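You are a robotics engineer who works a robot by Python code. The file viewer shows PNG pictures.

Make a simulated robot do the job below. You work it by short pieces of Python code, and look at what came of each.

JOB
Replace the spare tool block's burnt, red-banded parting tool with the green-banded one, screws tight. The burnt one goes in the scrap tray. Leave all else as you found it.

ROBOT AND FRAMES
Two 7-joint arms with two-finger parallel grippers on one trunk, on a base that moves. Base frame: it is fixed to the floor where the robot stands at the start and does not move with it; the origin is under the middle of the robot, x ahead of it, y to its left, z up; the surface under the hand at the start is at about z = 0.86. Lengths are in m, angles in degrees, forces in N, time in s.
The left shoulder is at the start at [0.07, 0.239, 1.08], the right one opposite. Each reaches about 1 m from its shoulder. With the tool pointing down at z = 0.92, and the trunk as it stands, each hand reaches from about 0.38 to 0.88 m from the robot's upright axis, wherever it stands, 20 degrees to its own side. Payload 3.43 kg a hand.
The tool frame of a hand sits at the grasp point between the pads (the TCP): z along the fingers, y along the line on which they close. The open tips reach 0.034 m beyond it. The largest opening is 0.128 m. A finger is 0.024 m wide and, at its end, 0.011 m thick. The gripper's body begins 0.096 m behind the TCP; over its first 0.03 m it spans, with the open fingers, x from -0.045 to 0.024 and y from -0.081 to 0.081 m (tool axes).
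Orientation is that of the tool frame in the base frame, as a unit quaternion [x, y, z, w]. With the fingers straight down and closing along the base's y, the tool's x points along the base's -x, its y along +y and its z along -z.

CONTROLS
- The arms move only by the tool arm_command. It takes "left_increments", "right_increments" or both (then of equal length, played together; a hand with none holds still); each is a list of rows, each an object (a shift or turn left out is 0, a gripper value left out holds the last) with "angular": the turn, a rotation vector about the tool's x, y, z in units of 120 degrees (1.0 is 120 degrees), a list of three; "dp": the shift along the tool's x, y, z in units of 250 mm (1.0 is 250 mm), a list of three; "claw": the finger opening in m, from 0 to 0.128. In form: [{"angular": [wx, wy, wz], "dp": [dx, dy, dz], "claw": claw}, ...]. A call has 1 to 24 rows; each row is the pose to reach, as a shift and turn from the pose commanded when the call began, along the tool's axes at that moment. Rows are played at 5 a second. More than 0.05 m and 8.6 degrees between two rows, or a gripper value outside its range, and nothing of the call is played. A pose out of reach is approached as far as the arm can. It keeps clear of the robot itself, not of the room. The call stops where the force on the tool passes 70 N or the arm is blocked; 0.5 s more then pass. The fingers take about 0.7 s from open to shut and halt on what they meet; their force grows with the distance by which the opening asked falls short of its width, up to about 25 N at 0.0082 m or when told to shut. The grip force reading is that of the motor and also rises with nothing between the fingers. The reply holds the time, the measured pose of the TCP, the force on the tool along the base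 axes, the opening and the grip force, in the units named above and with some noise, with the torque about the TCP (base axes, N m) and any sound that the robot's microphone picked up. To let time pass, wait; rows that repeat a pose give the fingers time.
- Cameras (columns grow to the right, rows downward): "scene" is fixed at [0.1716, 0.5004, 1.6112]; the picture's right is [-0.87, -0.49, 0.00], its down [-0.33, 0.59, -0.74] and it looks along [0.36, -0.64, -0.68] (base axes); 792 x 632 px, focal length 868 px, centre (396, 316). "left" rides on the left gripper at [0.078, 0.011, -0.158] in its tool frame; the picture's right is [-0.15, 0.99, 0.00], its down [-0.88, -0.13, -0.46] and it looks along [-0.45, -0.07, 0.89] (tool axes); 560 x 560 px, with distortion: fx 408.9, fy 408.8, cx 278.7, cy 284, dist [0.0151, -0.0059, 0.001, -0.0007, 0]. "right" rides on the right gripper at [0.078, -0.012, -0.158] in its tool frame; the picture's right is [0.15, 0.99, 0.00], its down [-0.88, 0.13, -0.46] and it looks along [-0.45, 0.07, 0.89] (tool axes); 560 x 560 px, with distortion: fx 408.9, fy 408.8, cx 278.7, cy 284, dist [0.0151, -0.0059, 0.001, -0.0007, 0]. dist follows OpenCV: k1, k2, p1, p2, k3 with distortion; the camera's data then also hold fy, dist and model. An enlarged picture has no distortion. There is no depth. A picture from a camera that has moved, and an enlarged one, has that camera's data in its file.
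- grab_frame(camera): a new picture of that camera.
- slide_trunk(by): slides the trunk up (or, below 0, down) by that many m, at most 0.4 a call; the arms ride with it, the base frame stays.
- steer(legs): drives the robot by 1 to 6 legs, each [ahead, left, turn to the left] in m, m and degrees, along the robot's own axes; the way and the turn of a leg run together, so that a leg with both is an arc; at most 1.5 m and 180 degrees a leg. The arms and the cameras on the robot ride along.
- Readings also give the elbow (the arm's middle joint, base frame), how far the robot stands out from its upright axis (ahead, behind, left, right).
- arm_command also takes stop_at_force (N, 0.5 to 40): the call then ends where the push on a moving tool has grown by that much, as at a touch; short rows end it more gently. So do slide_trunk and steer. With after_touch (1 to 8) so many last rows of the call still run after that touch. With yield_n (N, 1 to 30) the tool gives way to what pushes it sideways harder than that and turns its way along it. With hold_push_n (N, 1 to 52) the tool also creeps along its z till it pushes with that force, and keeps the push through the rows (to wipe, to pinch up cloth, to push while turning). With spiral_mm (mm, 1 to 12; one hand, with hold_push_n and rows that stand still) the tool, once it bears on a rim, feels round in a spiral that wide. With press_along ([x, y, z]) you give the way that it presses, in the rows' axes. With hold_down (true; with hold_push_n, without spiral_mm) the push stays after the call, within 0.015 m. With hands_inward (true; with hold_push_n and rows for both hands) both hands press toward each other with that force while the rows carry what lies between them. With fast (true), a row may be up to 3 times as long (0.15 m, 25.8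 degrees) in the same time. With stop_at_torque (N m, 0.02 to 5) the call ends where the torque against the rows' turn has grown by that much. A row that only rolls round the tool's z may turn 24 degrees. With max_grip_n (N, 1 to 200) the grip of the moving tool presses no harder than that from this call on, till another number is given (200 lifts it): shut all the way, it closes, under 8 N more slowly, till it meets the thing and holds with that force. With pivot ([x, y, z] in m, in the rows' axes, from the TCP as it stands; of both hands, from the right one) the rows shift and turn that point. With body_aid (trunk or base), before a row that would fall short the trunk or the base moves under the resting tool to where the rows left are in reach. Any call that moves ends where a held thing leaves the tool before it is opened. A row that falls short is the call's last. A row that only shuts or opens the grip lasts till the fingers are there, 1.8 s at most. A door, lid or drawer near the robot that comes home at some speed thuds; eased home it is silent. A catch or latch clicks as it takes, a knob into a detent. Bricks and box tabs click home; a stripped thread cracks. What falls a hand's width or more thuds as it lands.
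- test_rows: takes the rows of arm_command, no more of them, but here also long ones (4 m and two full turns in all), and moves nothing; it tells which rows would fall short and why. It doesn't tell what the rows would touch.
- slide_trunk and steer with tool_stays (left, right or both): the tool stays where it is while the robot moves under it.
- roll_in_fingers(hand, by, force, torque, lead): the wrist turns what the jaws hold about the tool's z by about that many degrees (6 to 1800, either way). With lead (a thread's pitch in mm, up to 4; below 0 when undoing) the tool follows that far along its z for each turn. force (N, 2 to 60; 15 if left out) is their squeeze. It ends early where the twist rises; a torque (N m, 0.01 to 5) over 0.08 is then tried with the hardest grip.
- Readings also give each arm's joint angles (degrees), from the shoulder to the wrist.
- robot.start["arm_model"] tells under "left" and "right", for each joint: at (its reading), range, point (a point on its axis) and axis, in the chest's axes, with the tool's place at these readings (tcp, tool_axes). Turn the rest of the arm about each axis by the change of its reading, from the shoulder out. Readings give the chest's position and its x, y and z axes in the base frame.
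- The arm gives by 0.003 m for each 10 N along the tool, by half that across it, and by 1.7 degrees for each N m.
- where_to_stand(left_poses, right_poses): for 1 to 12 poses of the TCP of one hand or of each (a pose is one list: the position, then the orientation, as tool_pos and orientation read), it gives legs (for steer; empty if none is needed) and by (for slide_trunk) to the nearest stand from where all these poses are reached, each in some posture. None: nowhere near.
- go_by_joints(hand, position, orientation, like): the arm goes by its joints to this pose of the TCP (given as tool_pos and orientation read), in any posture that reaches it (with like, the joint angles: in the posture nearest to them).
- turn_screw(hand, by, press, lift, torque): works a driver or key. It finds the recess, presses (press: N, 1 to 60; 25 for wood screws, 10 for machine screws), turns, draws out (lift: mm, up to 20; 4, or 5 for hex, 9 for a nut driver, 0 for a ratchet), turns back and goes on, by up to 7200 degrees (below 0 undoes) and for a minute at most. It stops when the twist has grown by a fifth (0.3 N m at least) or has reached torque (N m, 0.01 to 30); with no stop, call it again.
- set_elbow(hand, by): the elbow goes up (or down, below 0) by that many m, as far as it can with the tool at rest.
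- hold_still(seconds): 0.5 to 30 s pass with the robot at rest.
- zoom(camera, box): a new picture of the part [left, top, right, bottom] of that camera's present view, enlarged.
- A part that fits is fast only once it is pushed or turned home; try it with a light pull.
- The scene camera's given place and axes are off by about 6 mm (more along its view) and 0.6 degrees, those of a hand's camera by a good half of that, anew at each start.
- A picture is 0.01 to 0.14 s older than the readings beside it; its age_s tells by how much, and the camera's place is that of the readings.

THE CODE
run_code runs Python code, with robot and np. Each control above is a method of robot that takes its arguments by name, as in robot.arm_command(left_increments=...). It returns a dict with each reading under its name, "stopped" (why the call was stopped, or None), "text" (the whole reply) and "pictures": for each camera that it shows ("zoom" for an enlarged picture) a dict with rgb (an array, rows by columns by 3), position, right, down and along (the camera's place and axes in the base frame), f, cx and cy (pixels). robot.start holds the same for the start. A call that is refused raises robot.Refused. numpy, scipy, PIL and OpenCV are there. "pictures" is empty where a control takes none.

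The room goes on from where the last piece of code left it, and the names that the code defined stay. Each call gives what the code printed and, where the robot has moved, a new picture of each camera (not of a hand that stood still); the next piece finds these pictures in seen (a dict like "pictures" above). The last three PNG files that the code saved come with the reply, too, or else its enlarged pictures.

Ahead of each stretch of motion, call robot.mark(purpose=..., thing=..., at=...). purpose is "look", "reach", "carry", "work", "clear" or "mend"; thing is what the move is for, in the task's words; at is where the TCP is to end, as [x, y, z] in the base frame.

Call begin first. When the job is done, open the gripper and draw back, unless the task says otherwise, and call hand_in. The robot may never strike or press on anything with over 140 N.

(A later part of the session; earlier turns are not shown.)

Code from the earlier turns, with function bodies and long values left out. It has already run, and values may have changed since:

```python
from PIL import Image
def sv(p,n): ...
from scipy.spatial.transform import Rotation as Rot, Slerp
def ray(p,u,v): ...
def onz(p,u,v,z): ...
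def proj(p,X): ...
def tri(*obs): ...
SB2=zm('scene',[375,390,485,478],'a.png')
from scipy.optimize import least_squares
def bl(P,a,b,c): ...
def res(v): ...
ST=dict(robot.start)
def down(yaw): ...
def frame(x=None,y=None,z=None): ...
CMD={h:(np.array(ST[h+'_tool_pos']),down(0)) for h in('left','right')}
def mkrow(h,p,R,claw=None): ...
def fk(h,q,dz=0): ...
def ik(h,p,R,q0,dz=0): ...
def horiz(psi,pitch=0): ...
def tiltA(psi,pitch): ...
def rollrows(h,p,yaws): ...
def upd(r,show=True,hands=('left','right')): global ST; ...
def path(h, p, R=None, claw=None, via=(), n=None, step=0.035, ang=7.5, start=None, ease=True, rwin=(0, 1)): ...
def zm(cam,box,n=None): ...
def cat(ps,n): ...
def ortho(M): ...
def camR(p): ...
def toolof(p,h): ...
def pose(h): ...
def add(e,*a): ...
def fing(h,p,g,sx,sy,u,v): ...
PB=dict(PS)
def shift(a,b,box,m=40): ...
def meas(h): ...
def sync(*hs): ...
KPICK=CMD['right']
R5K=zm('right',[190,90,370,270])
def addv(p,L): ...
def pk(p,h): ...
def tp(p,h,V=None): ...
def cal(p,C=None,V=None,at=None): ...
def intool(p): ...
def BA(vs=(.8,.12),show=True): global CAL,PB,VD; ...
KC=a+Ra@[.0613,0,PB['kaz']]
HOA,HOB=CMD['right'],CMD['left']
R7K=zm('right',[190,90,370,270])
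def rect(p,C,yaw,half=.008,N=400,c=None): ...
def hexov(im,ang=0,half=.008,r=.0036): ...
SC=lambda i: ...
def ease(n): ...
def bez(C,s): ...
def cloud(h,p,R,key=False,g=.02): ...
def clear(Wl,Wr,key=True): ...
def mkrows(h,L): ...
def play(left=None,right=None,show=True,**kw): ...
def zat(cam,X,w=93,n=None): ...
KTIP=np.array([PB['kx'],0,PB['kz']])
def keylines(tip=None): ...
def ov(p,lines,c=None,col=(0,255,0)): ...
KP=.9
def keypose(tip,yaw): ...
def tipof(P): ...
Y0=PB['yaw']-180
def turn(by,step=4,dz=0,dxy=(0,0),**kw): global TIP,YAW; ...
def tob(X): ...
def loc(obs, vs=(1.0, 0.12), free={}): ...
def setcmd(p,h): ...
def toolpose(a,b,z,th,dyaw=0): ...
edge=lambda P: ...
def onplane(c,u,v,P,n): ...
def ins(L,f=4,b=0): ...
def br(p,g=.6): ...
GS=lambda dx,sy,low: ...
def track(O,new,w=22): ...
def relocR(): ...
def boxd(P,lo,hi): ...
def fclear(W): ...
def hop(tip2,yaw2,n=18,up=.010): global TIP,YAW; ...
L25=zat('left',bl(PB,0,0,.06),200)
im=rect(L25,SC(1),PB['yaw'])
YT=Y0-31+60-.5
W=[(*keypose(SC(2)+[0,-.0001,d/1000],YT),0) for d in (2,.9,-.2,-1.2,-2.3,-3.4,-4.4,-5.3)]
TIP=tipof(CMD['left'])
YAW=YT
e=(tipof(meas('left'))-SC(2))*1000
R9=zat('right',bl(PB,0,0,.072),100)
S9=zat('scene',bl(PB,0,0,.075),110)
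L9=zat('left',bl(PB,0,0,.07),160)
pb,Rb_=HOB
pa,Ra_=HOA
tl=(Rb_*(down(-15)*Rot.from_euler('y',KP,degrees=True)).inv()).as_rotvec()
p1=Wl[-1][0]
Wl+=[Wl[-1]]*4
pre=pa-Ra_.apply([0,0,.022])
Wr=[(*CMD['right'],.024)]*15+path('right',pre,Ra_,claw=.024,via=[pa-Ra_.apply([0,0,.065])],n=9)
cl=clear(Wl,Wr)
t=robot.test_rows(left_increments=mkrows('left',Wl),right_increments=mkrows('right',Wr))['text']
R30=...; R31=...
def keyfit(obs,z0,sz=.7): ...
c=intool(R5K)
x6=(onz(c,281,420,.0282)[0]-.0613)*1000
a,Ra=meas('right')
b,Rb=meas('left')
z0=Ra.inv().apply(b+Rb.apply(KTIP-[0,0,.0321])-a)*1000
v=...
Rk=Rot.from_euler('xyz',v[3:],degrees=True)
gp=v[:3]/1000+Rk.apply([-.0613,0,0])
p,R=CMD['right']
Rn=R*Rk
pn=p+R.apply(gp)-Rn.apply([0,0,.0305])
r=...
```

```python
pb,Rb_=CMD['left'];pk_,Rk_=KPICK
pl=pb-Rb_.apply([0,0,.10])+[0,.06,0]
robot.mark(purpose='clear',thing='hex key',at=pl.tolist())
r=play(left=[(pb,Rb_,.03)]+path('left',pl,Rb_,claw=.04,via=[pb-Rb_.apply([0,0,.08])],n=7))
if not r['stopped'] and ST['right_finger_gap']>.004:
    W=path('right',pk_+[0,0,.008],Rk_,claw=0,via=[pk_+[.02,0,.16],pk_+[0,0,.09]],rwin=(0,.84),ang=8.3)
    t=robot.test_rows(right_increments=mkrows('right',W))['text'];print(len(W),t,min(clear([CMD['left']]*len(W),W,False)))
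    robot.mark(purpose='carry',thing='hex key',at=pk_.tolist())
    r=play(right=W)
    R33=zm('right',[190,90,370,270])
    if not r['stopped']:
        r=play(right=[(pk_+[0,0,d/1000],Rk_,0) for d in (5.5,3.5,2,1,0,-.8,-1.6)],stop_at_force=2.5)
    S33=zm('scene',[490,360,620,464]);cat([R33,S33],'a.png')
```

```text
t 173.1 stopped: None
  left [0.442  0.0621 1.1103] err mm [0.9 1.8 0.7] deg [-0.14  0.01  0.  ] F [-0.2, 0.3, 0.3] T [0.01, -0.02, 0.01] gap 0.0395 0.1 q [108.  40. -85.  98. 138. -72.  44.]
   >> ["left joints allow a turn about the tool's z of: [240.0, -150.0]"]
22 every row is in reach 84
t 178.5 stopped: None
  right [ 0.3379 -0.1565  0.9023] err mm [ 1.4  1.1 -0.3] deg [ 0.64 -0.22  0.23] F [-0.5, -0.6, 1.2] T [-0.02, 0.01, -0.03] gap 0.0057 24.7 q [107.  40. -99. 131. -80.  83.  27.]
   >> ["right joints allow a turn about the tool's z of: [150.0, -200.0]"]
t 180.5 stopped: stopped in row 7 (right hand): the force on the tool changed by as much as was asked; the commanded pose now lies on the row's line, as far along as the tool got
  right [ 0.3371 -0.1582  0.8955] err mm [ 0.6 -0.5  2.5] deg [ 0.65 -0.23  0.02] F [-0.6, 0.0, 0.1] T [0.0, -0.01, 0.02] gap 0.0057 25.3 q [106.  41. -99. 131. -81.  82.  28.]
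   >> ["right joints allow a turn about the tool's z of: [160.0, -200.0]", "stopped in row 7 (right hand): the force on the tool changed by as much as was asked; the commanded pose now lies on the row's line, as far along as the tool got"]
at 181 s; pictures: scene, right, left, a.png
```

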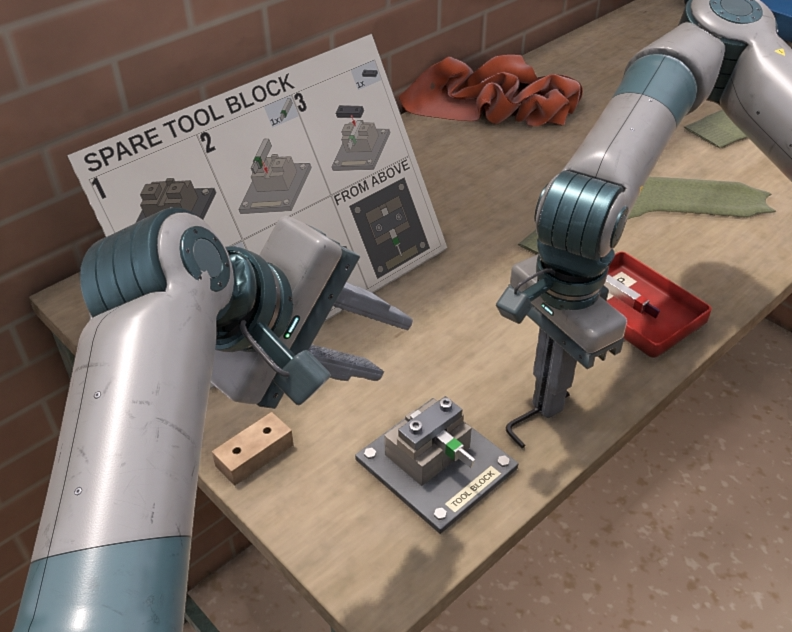

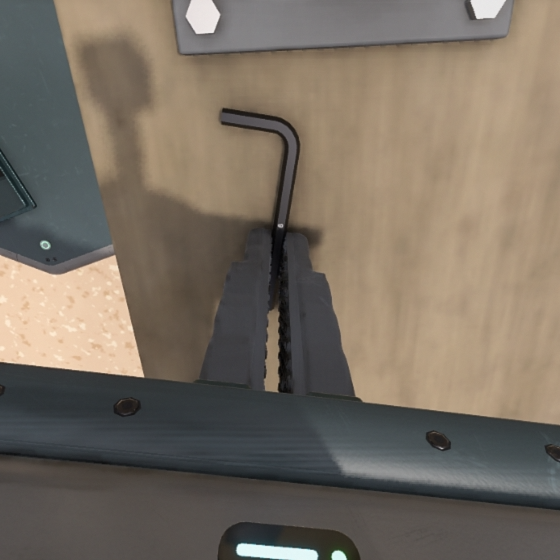

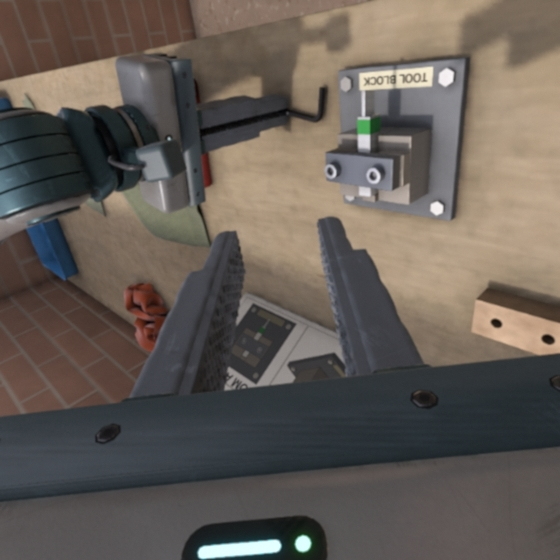

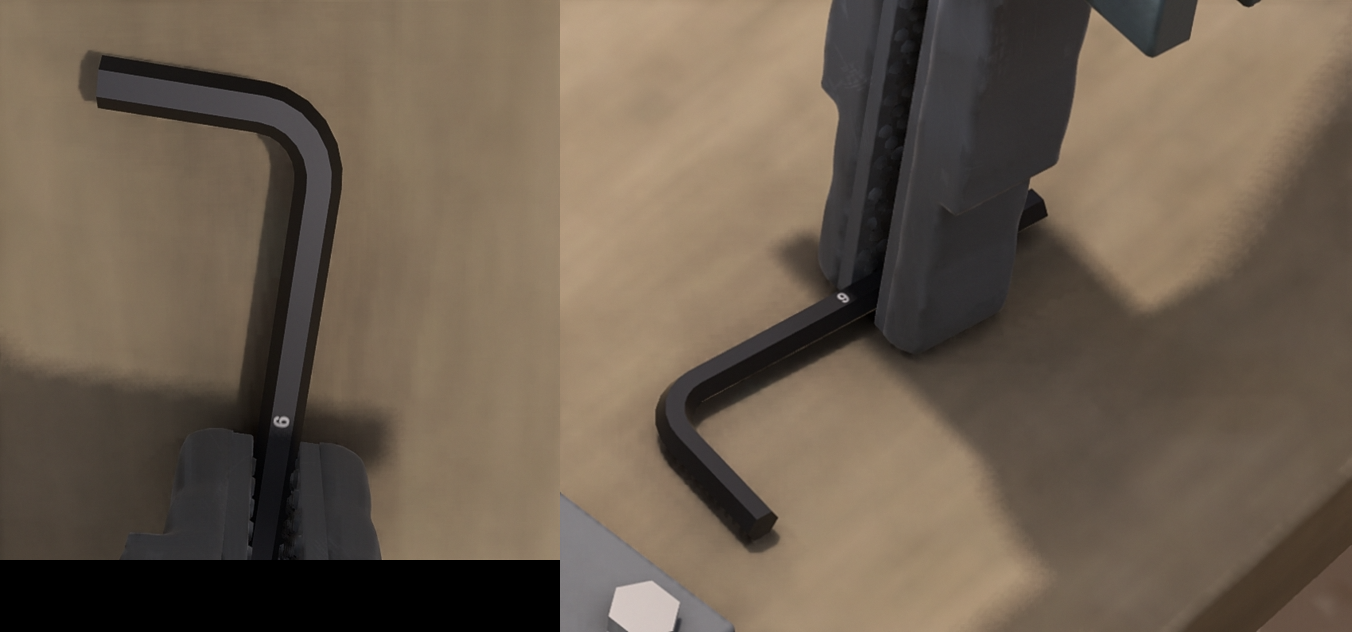

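```python
p,R=CMD['right'];pe=np.array([.37,-.22,1.04])
robot.mark(purpose='clear',thing='hex key',at=pe.tolist())
r=play(right=[(p+[0,0,.0003],R,.03)]+path('right',pe,R,claw=.05,via=[p+[0,0,.08]],n=8))
F1=zm('scene',[375,390,485,478]);cat([SB2,F1],'a.png')
F2=zat('left',bl(PB,-.01,0,.05),130);F3=zat('right',bl(PB,-.01,0,.05),150);F4=zm('scene',[555,240,725,375]);cat([F2,F3,F4],'b.png')
c=cal(F1)
for n,uv in dict(tool_rear=(255,187),tool_front=(579,444),clamp_l=(174,281),clamp_r=(628,131)).items(): print(n,shift(SB2,F1,(uv[0]-7,uv[1]-10,uv[0]+14,uv[1]+12),14)[0]/6.9,'mm')
```

```text
t 183.1 stopped: None
  right [ 0.3701 -0.2192  1.0409] err mm [0.1 0.8 0.9] deg [-0.1  -0.1  -0.08] F [-0.4, -0.3, 0.5] T [0.0, -0.02, 0.01] gap 0.0499 0.1 q [118.  47. -92. 119. -65.  96.  12.]
   >> ["right joints allow a turn about the tool's z of: [180.0, -190.0]"]
tool_rear [-0.1827 -0.2316] mm
tool_front [-0.29   -0.2008] mm
clamp_l [-0.6823  0.0259] mm
clamp_r [0.1045 1.1943] mm
at 183 s; pictures: scene, right, a.png, b.png
```

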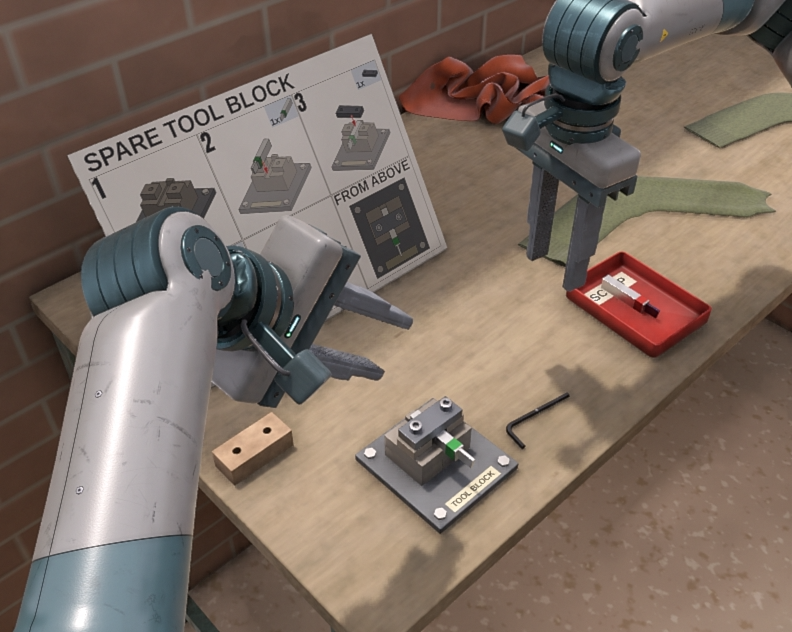

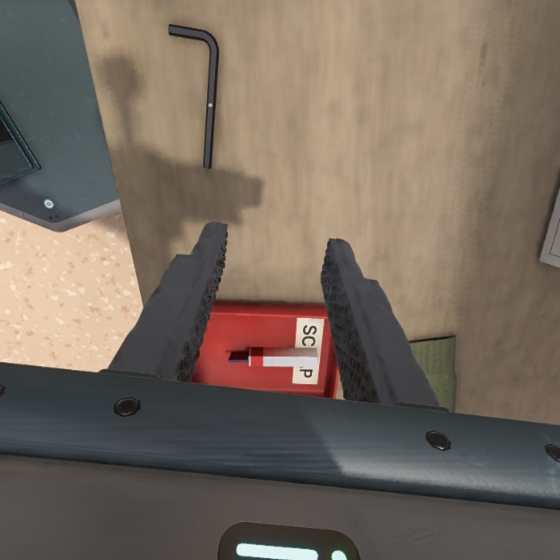

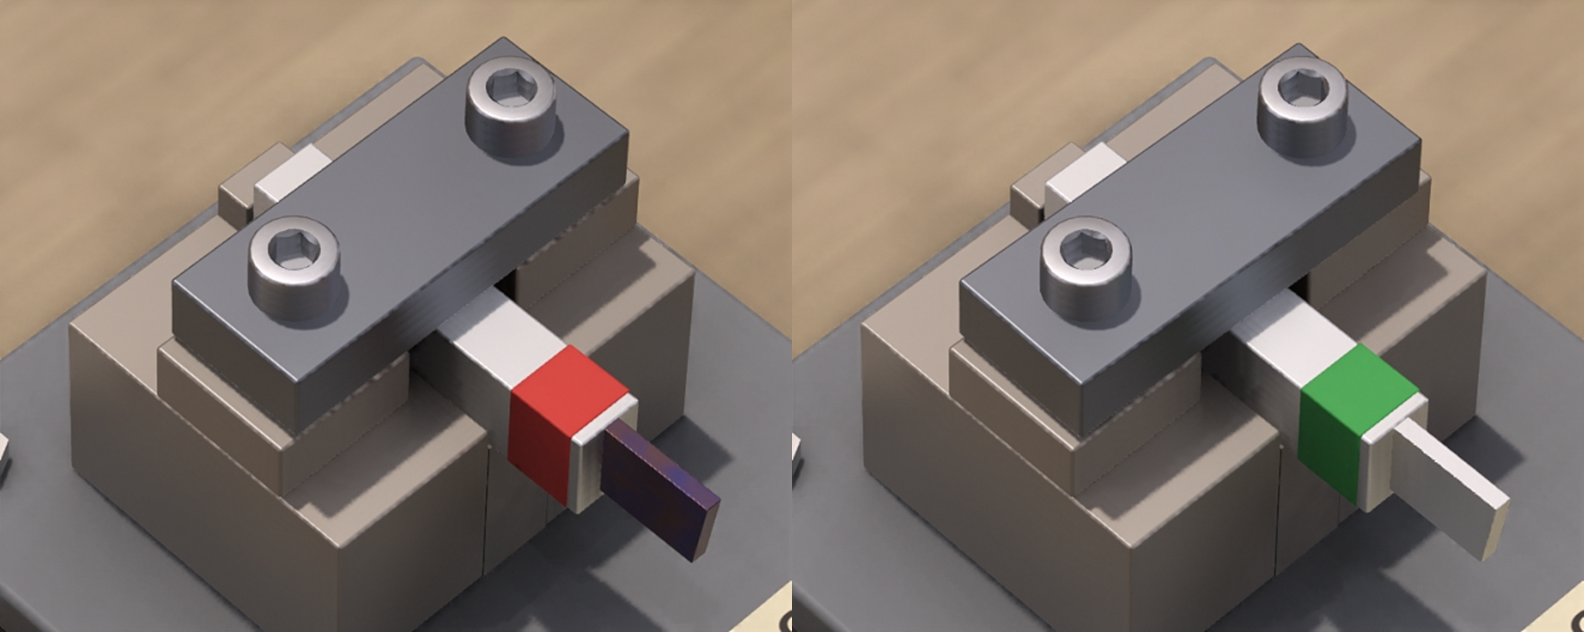

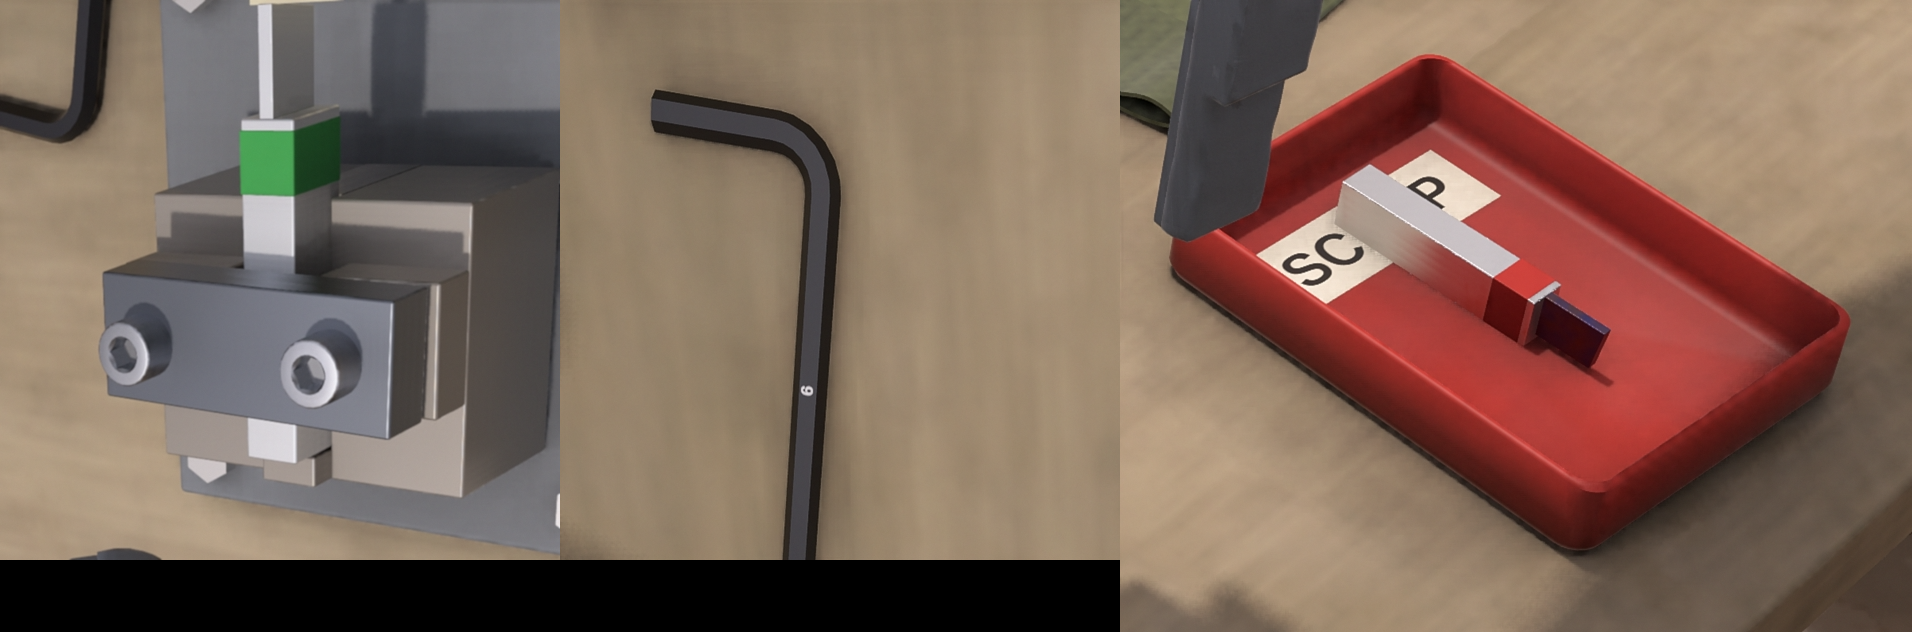

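Request:
hand_in()

```text
Handed in.
```

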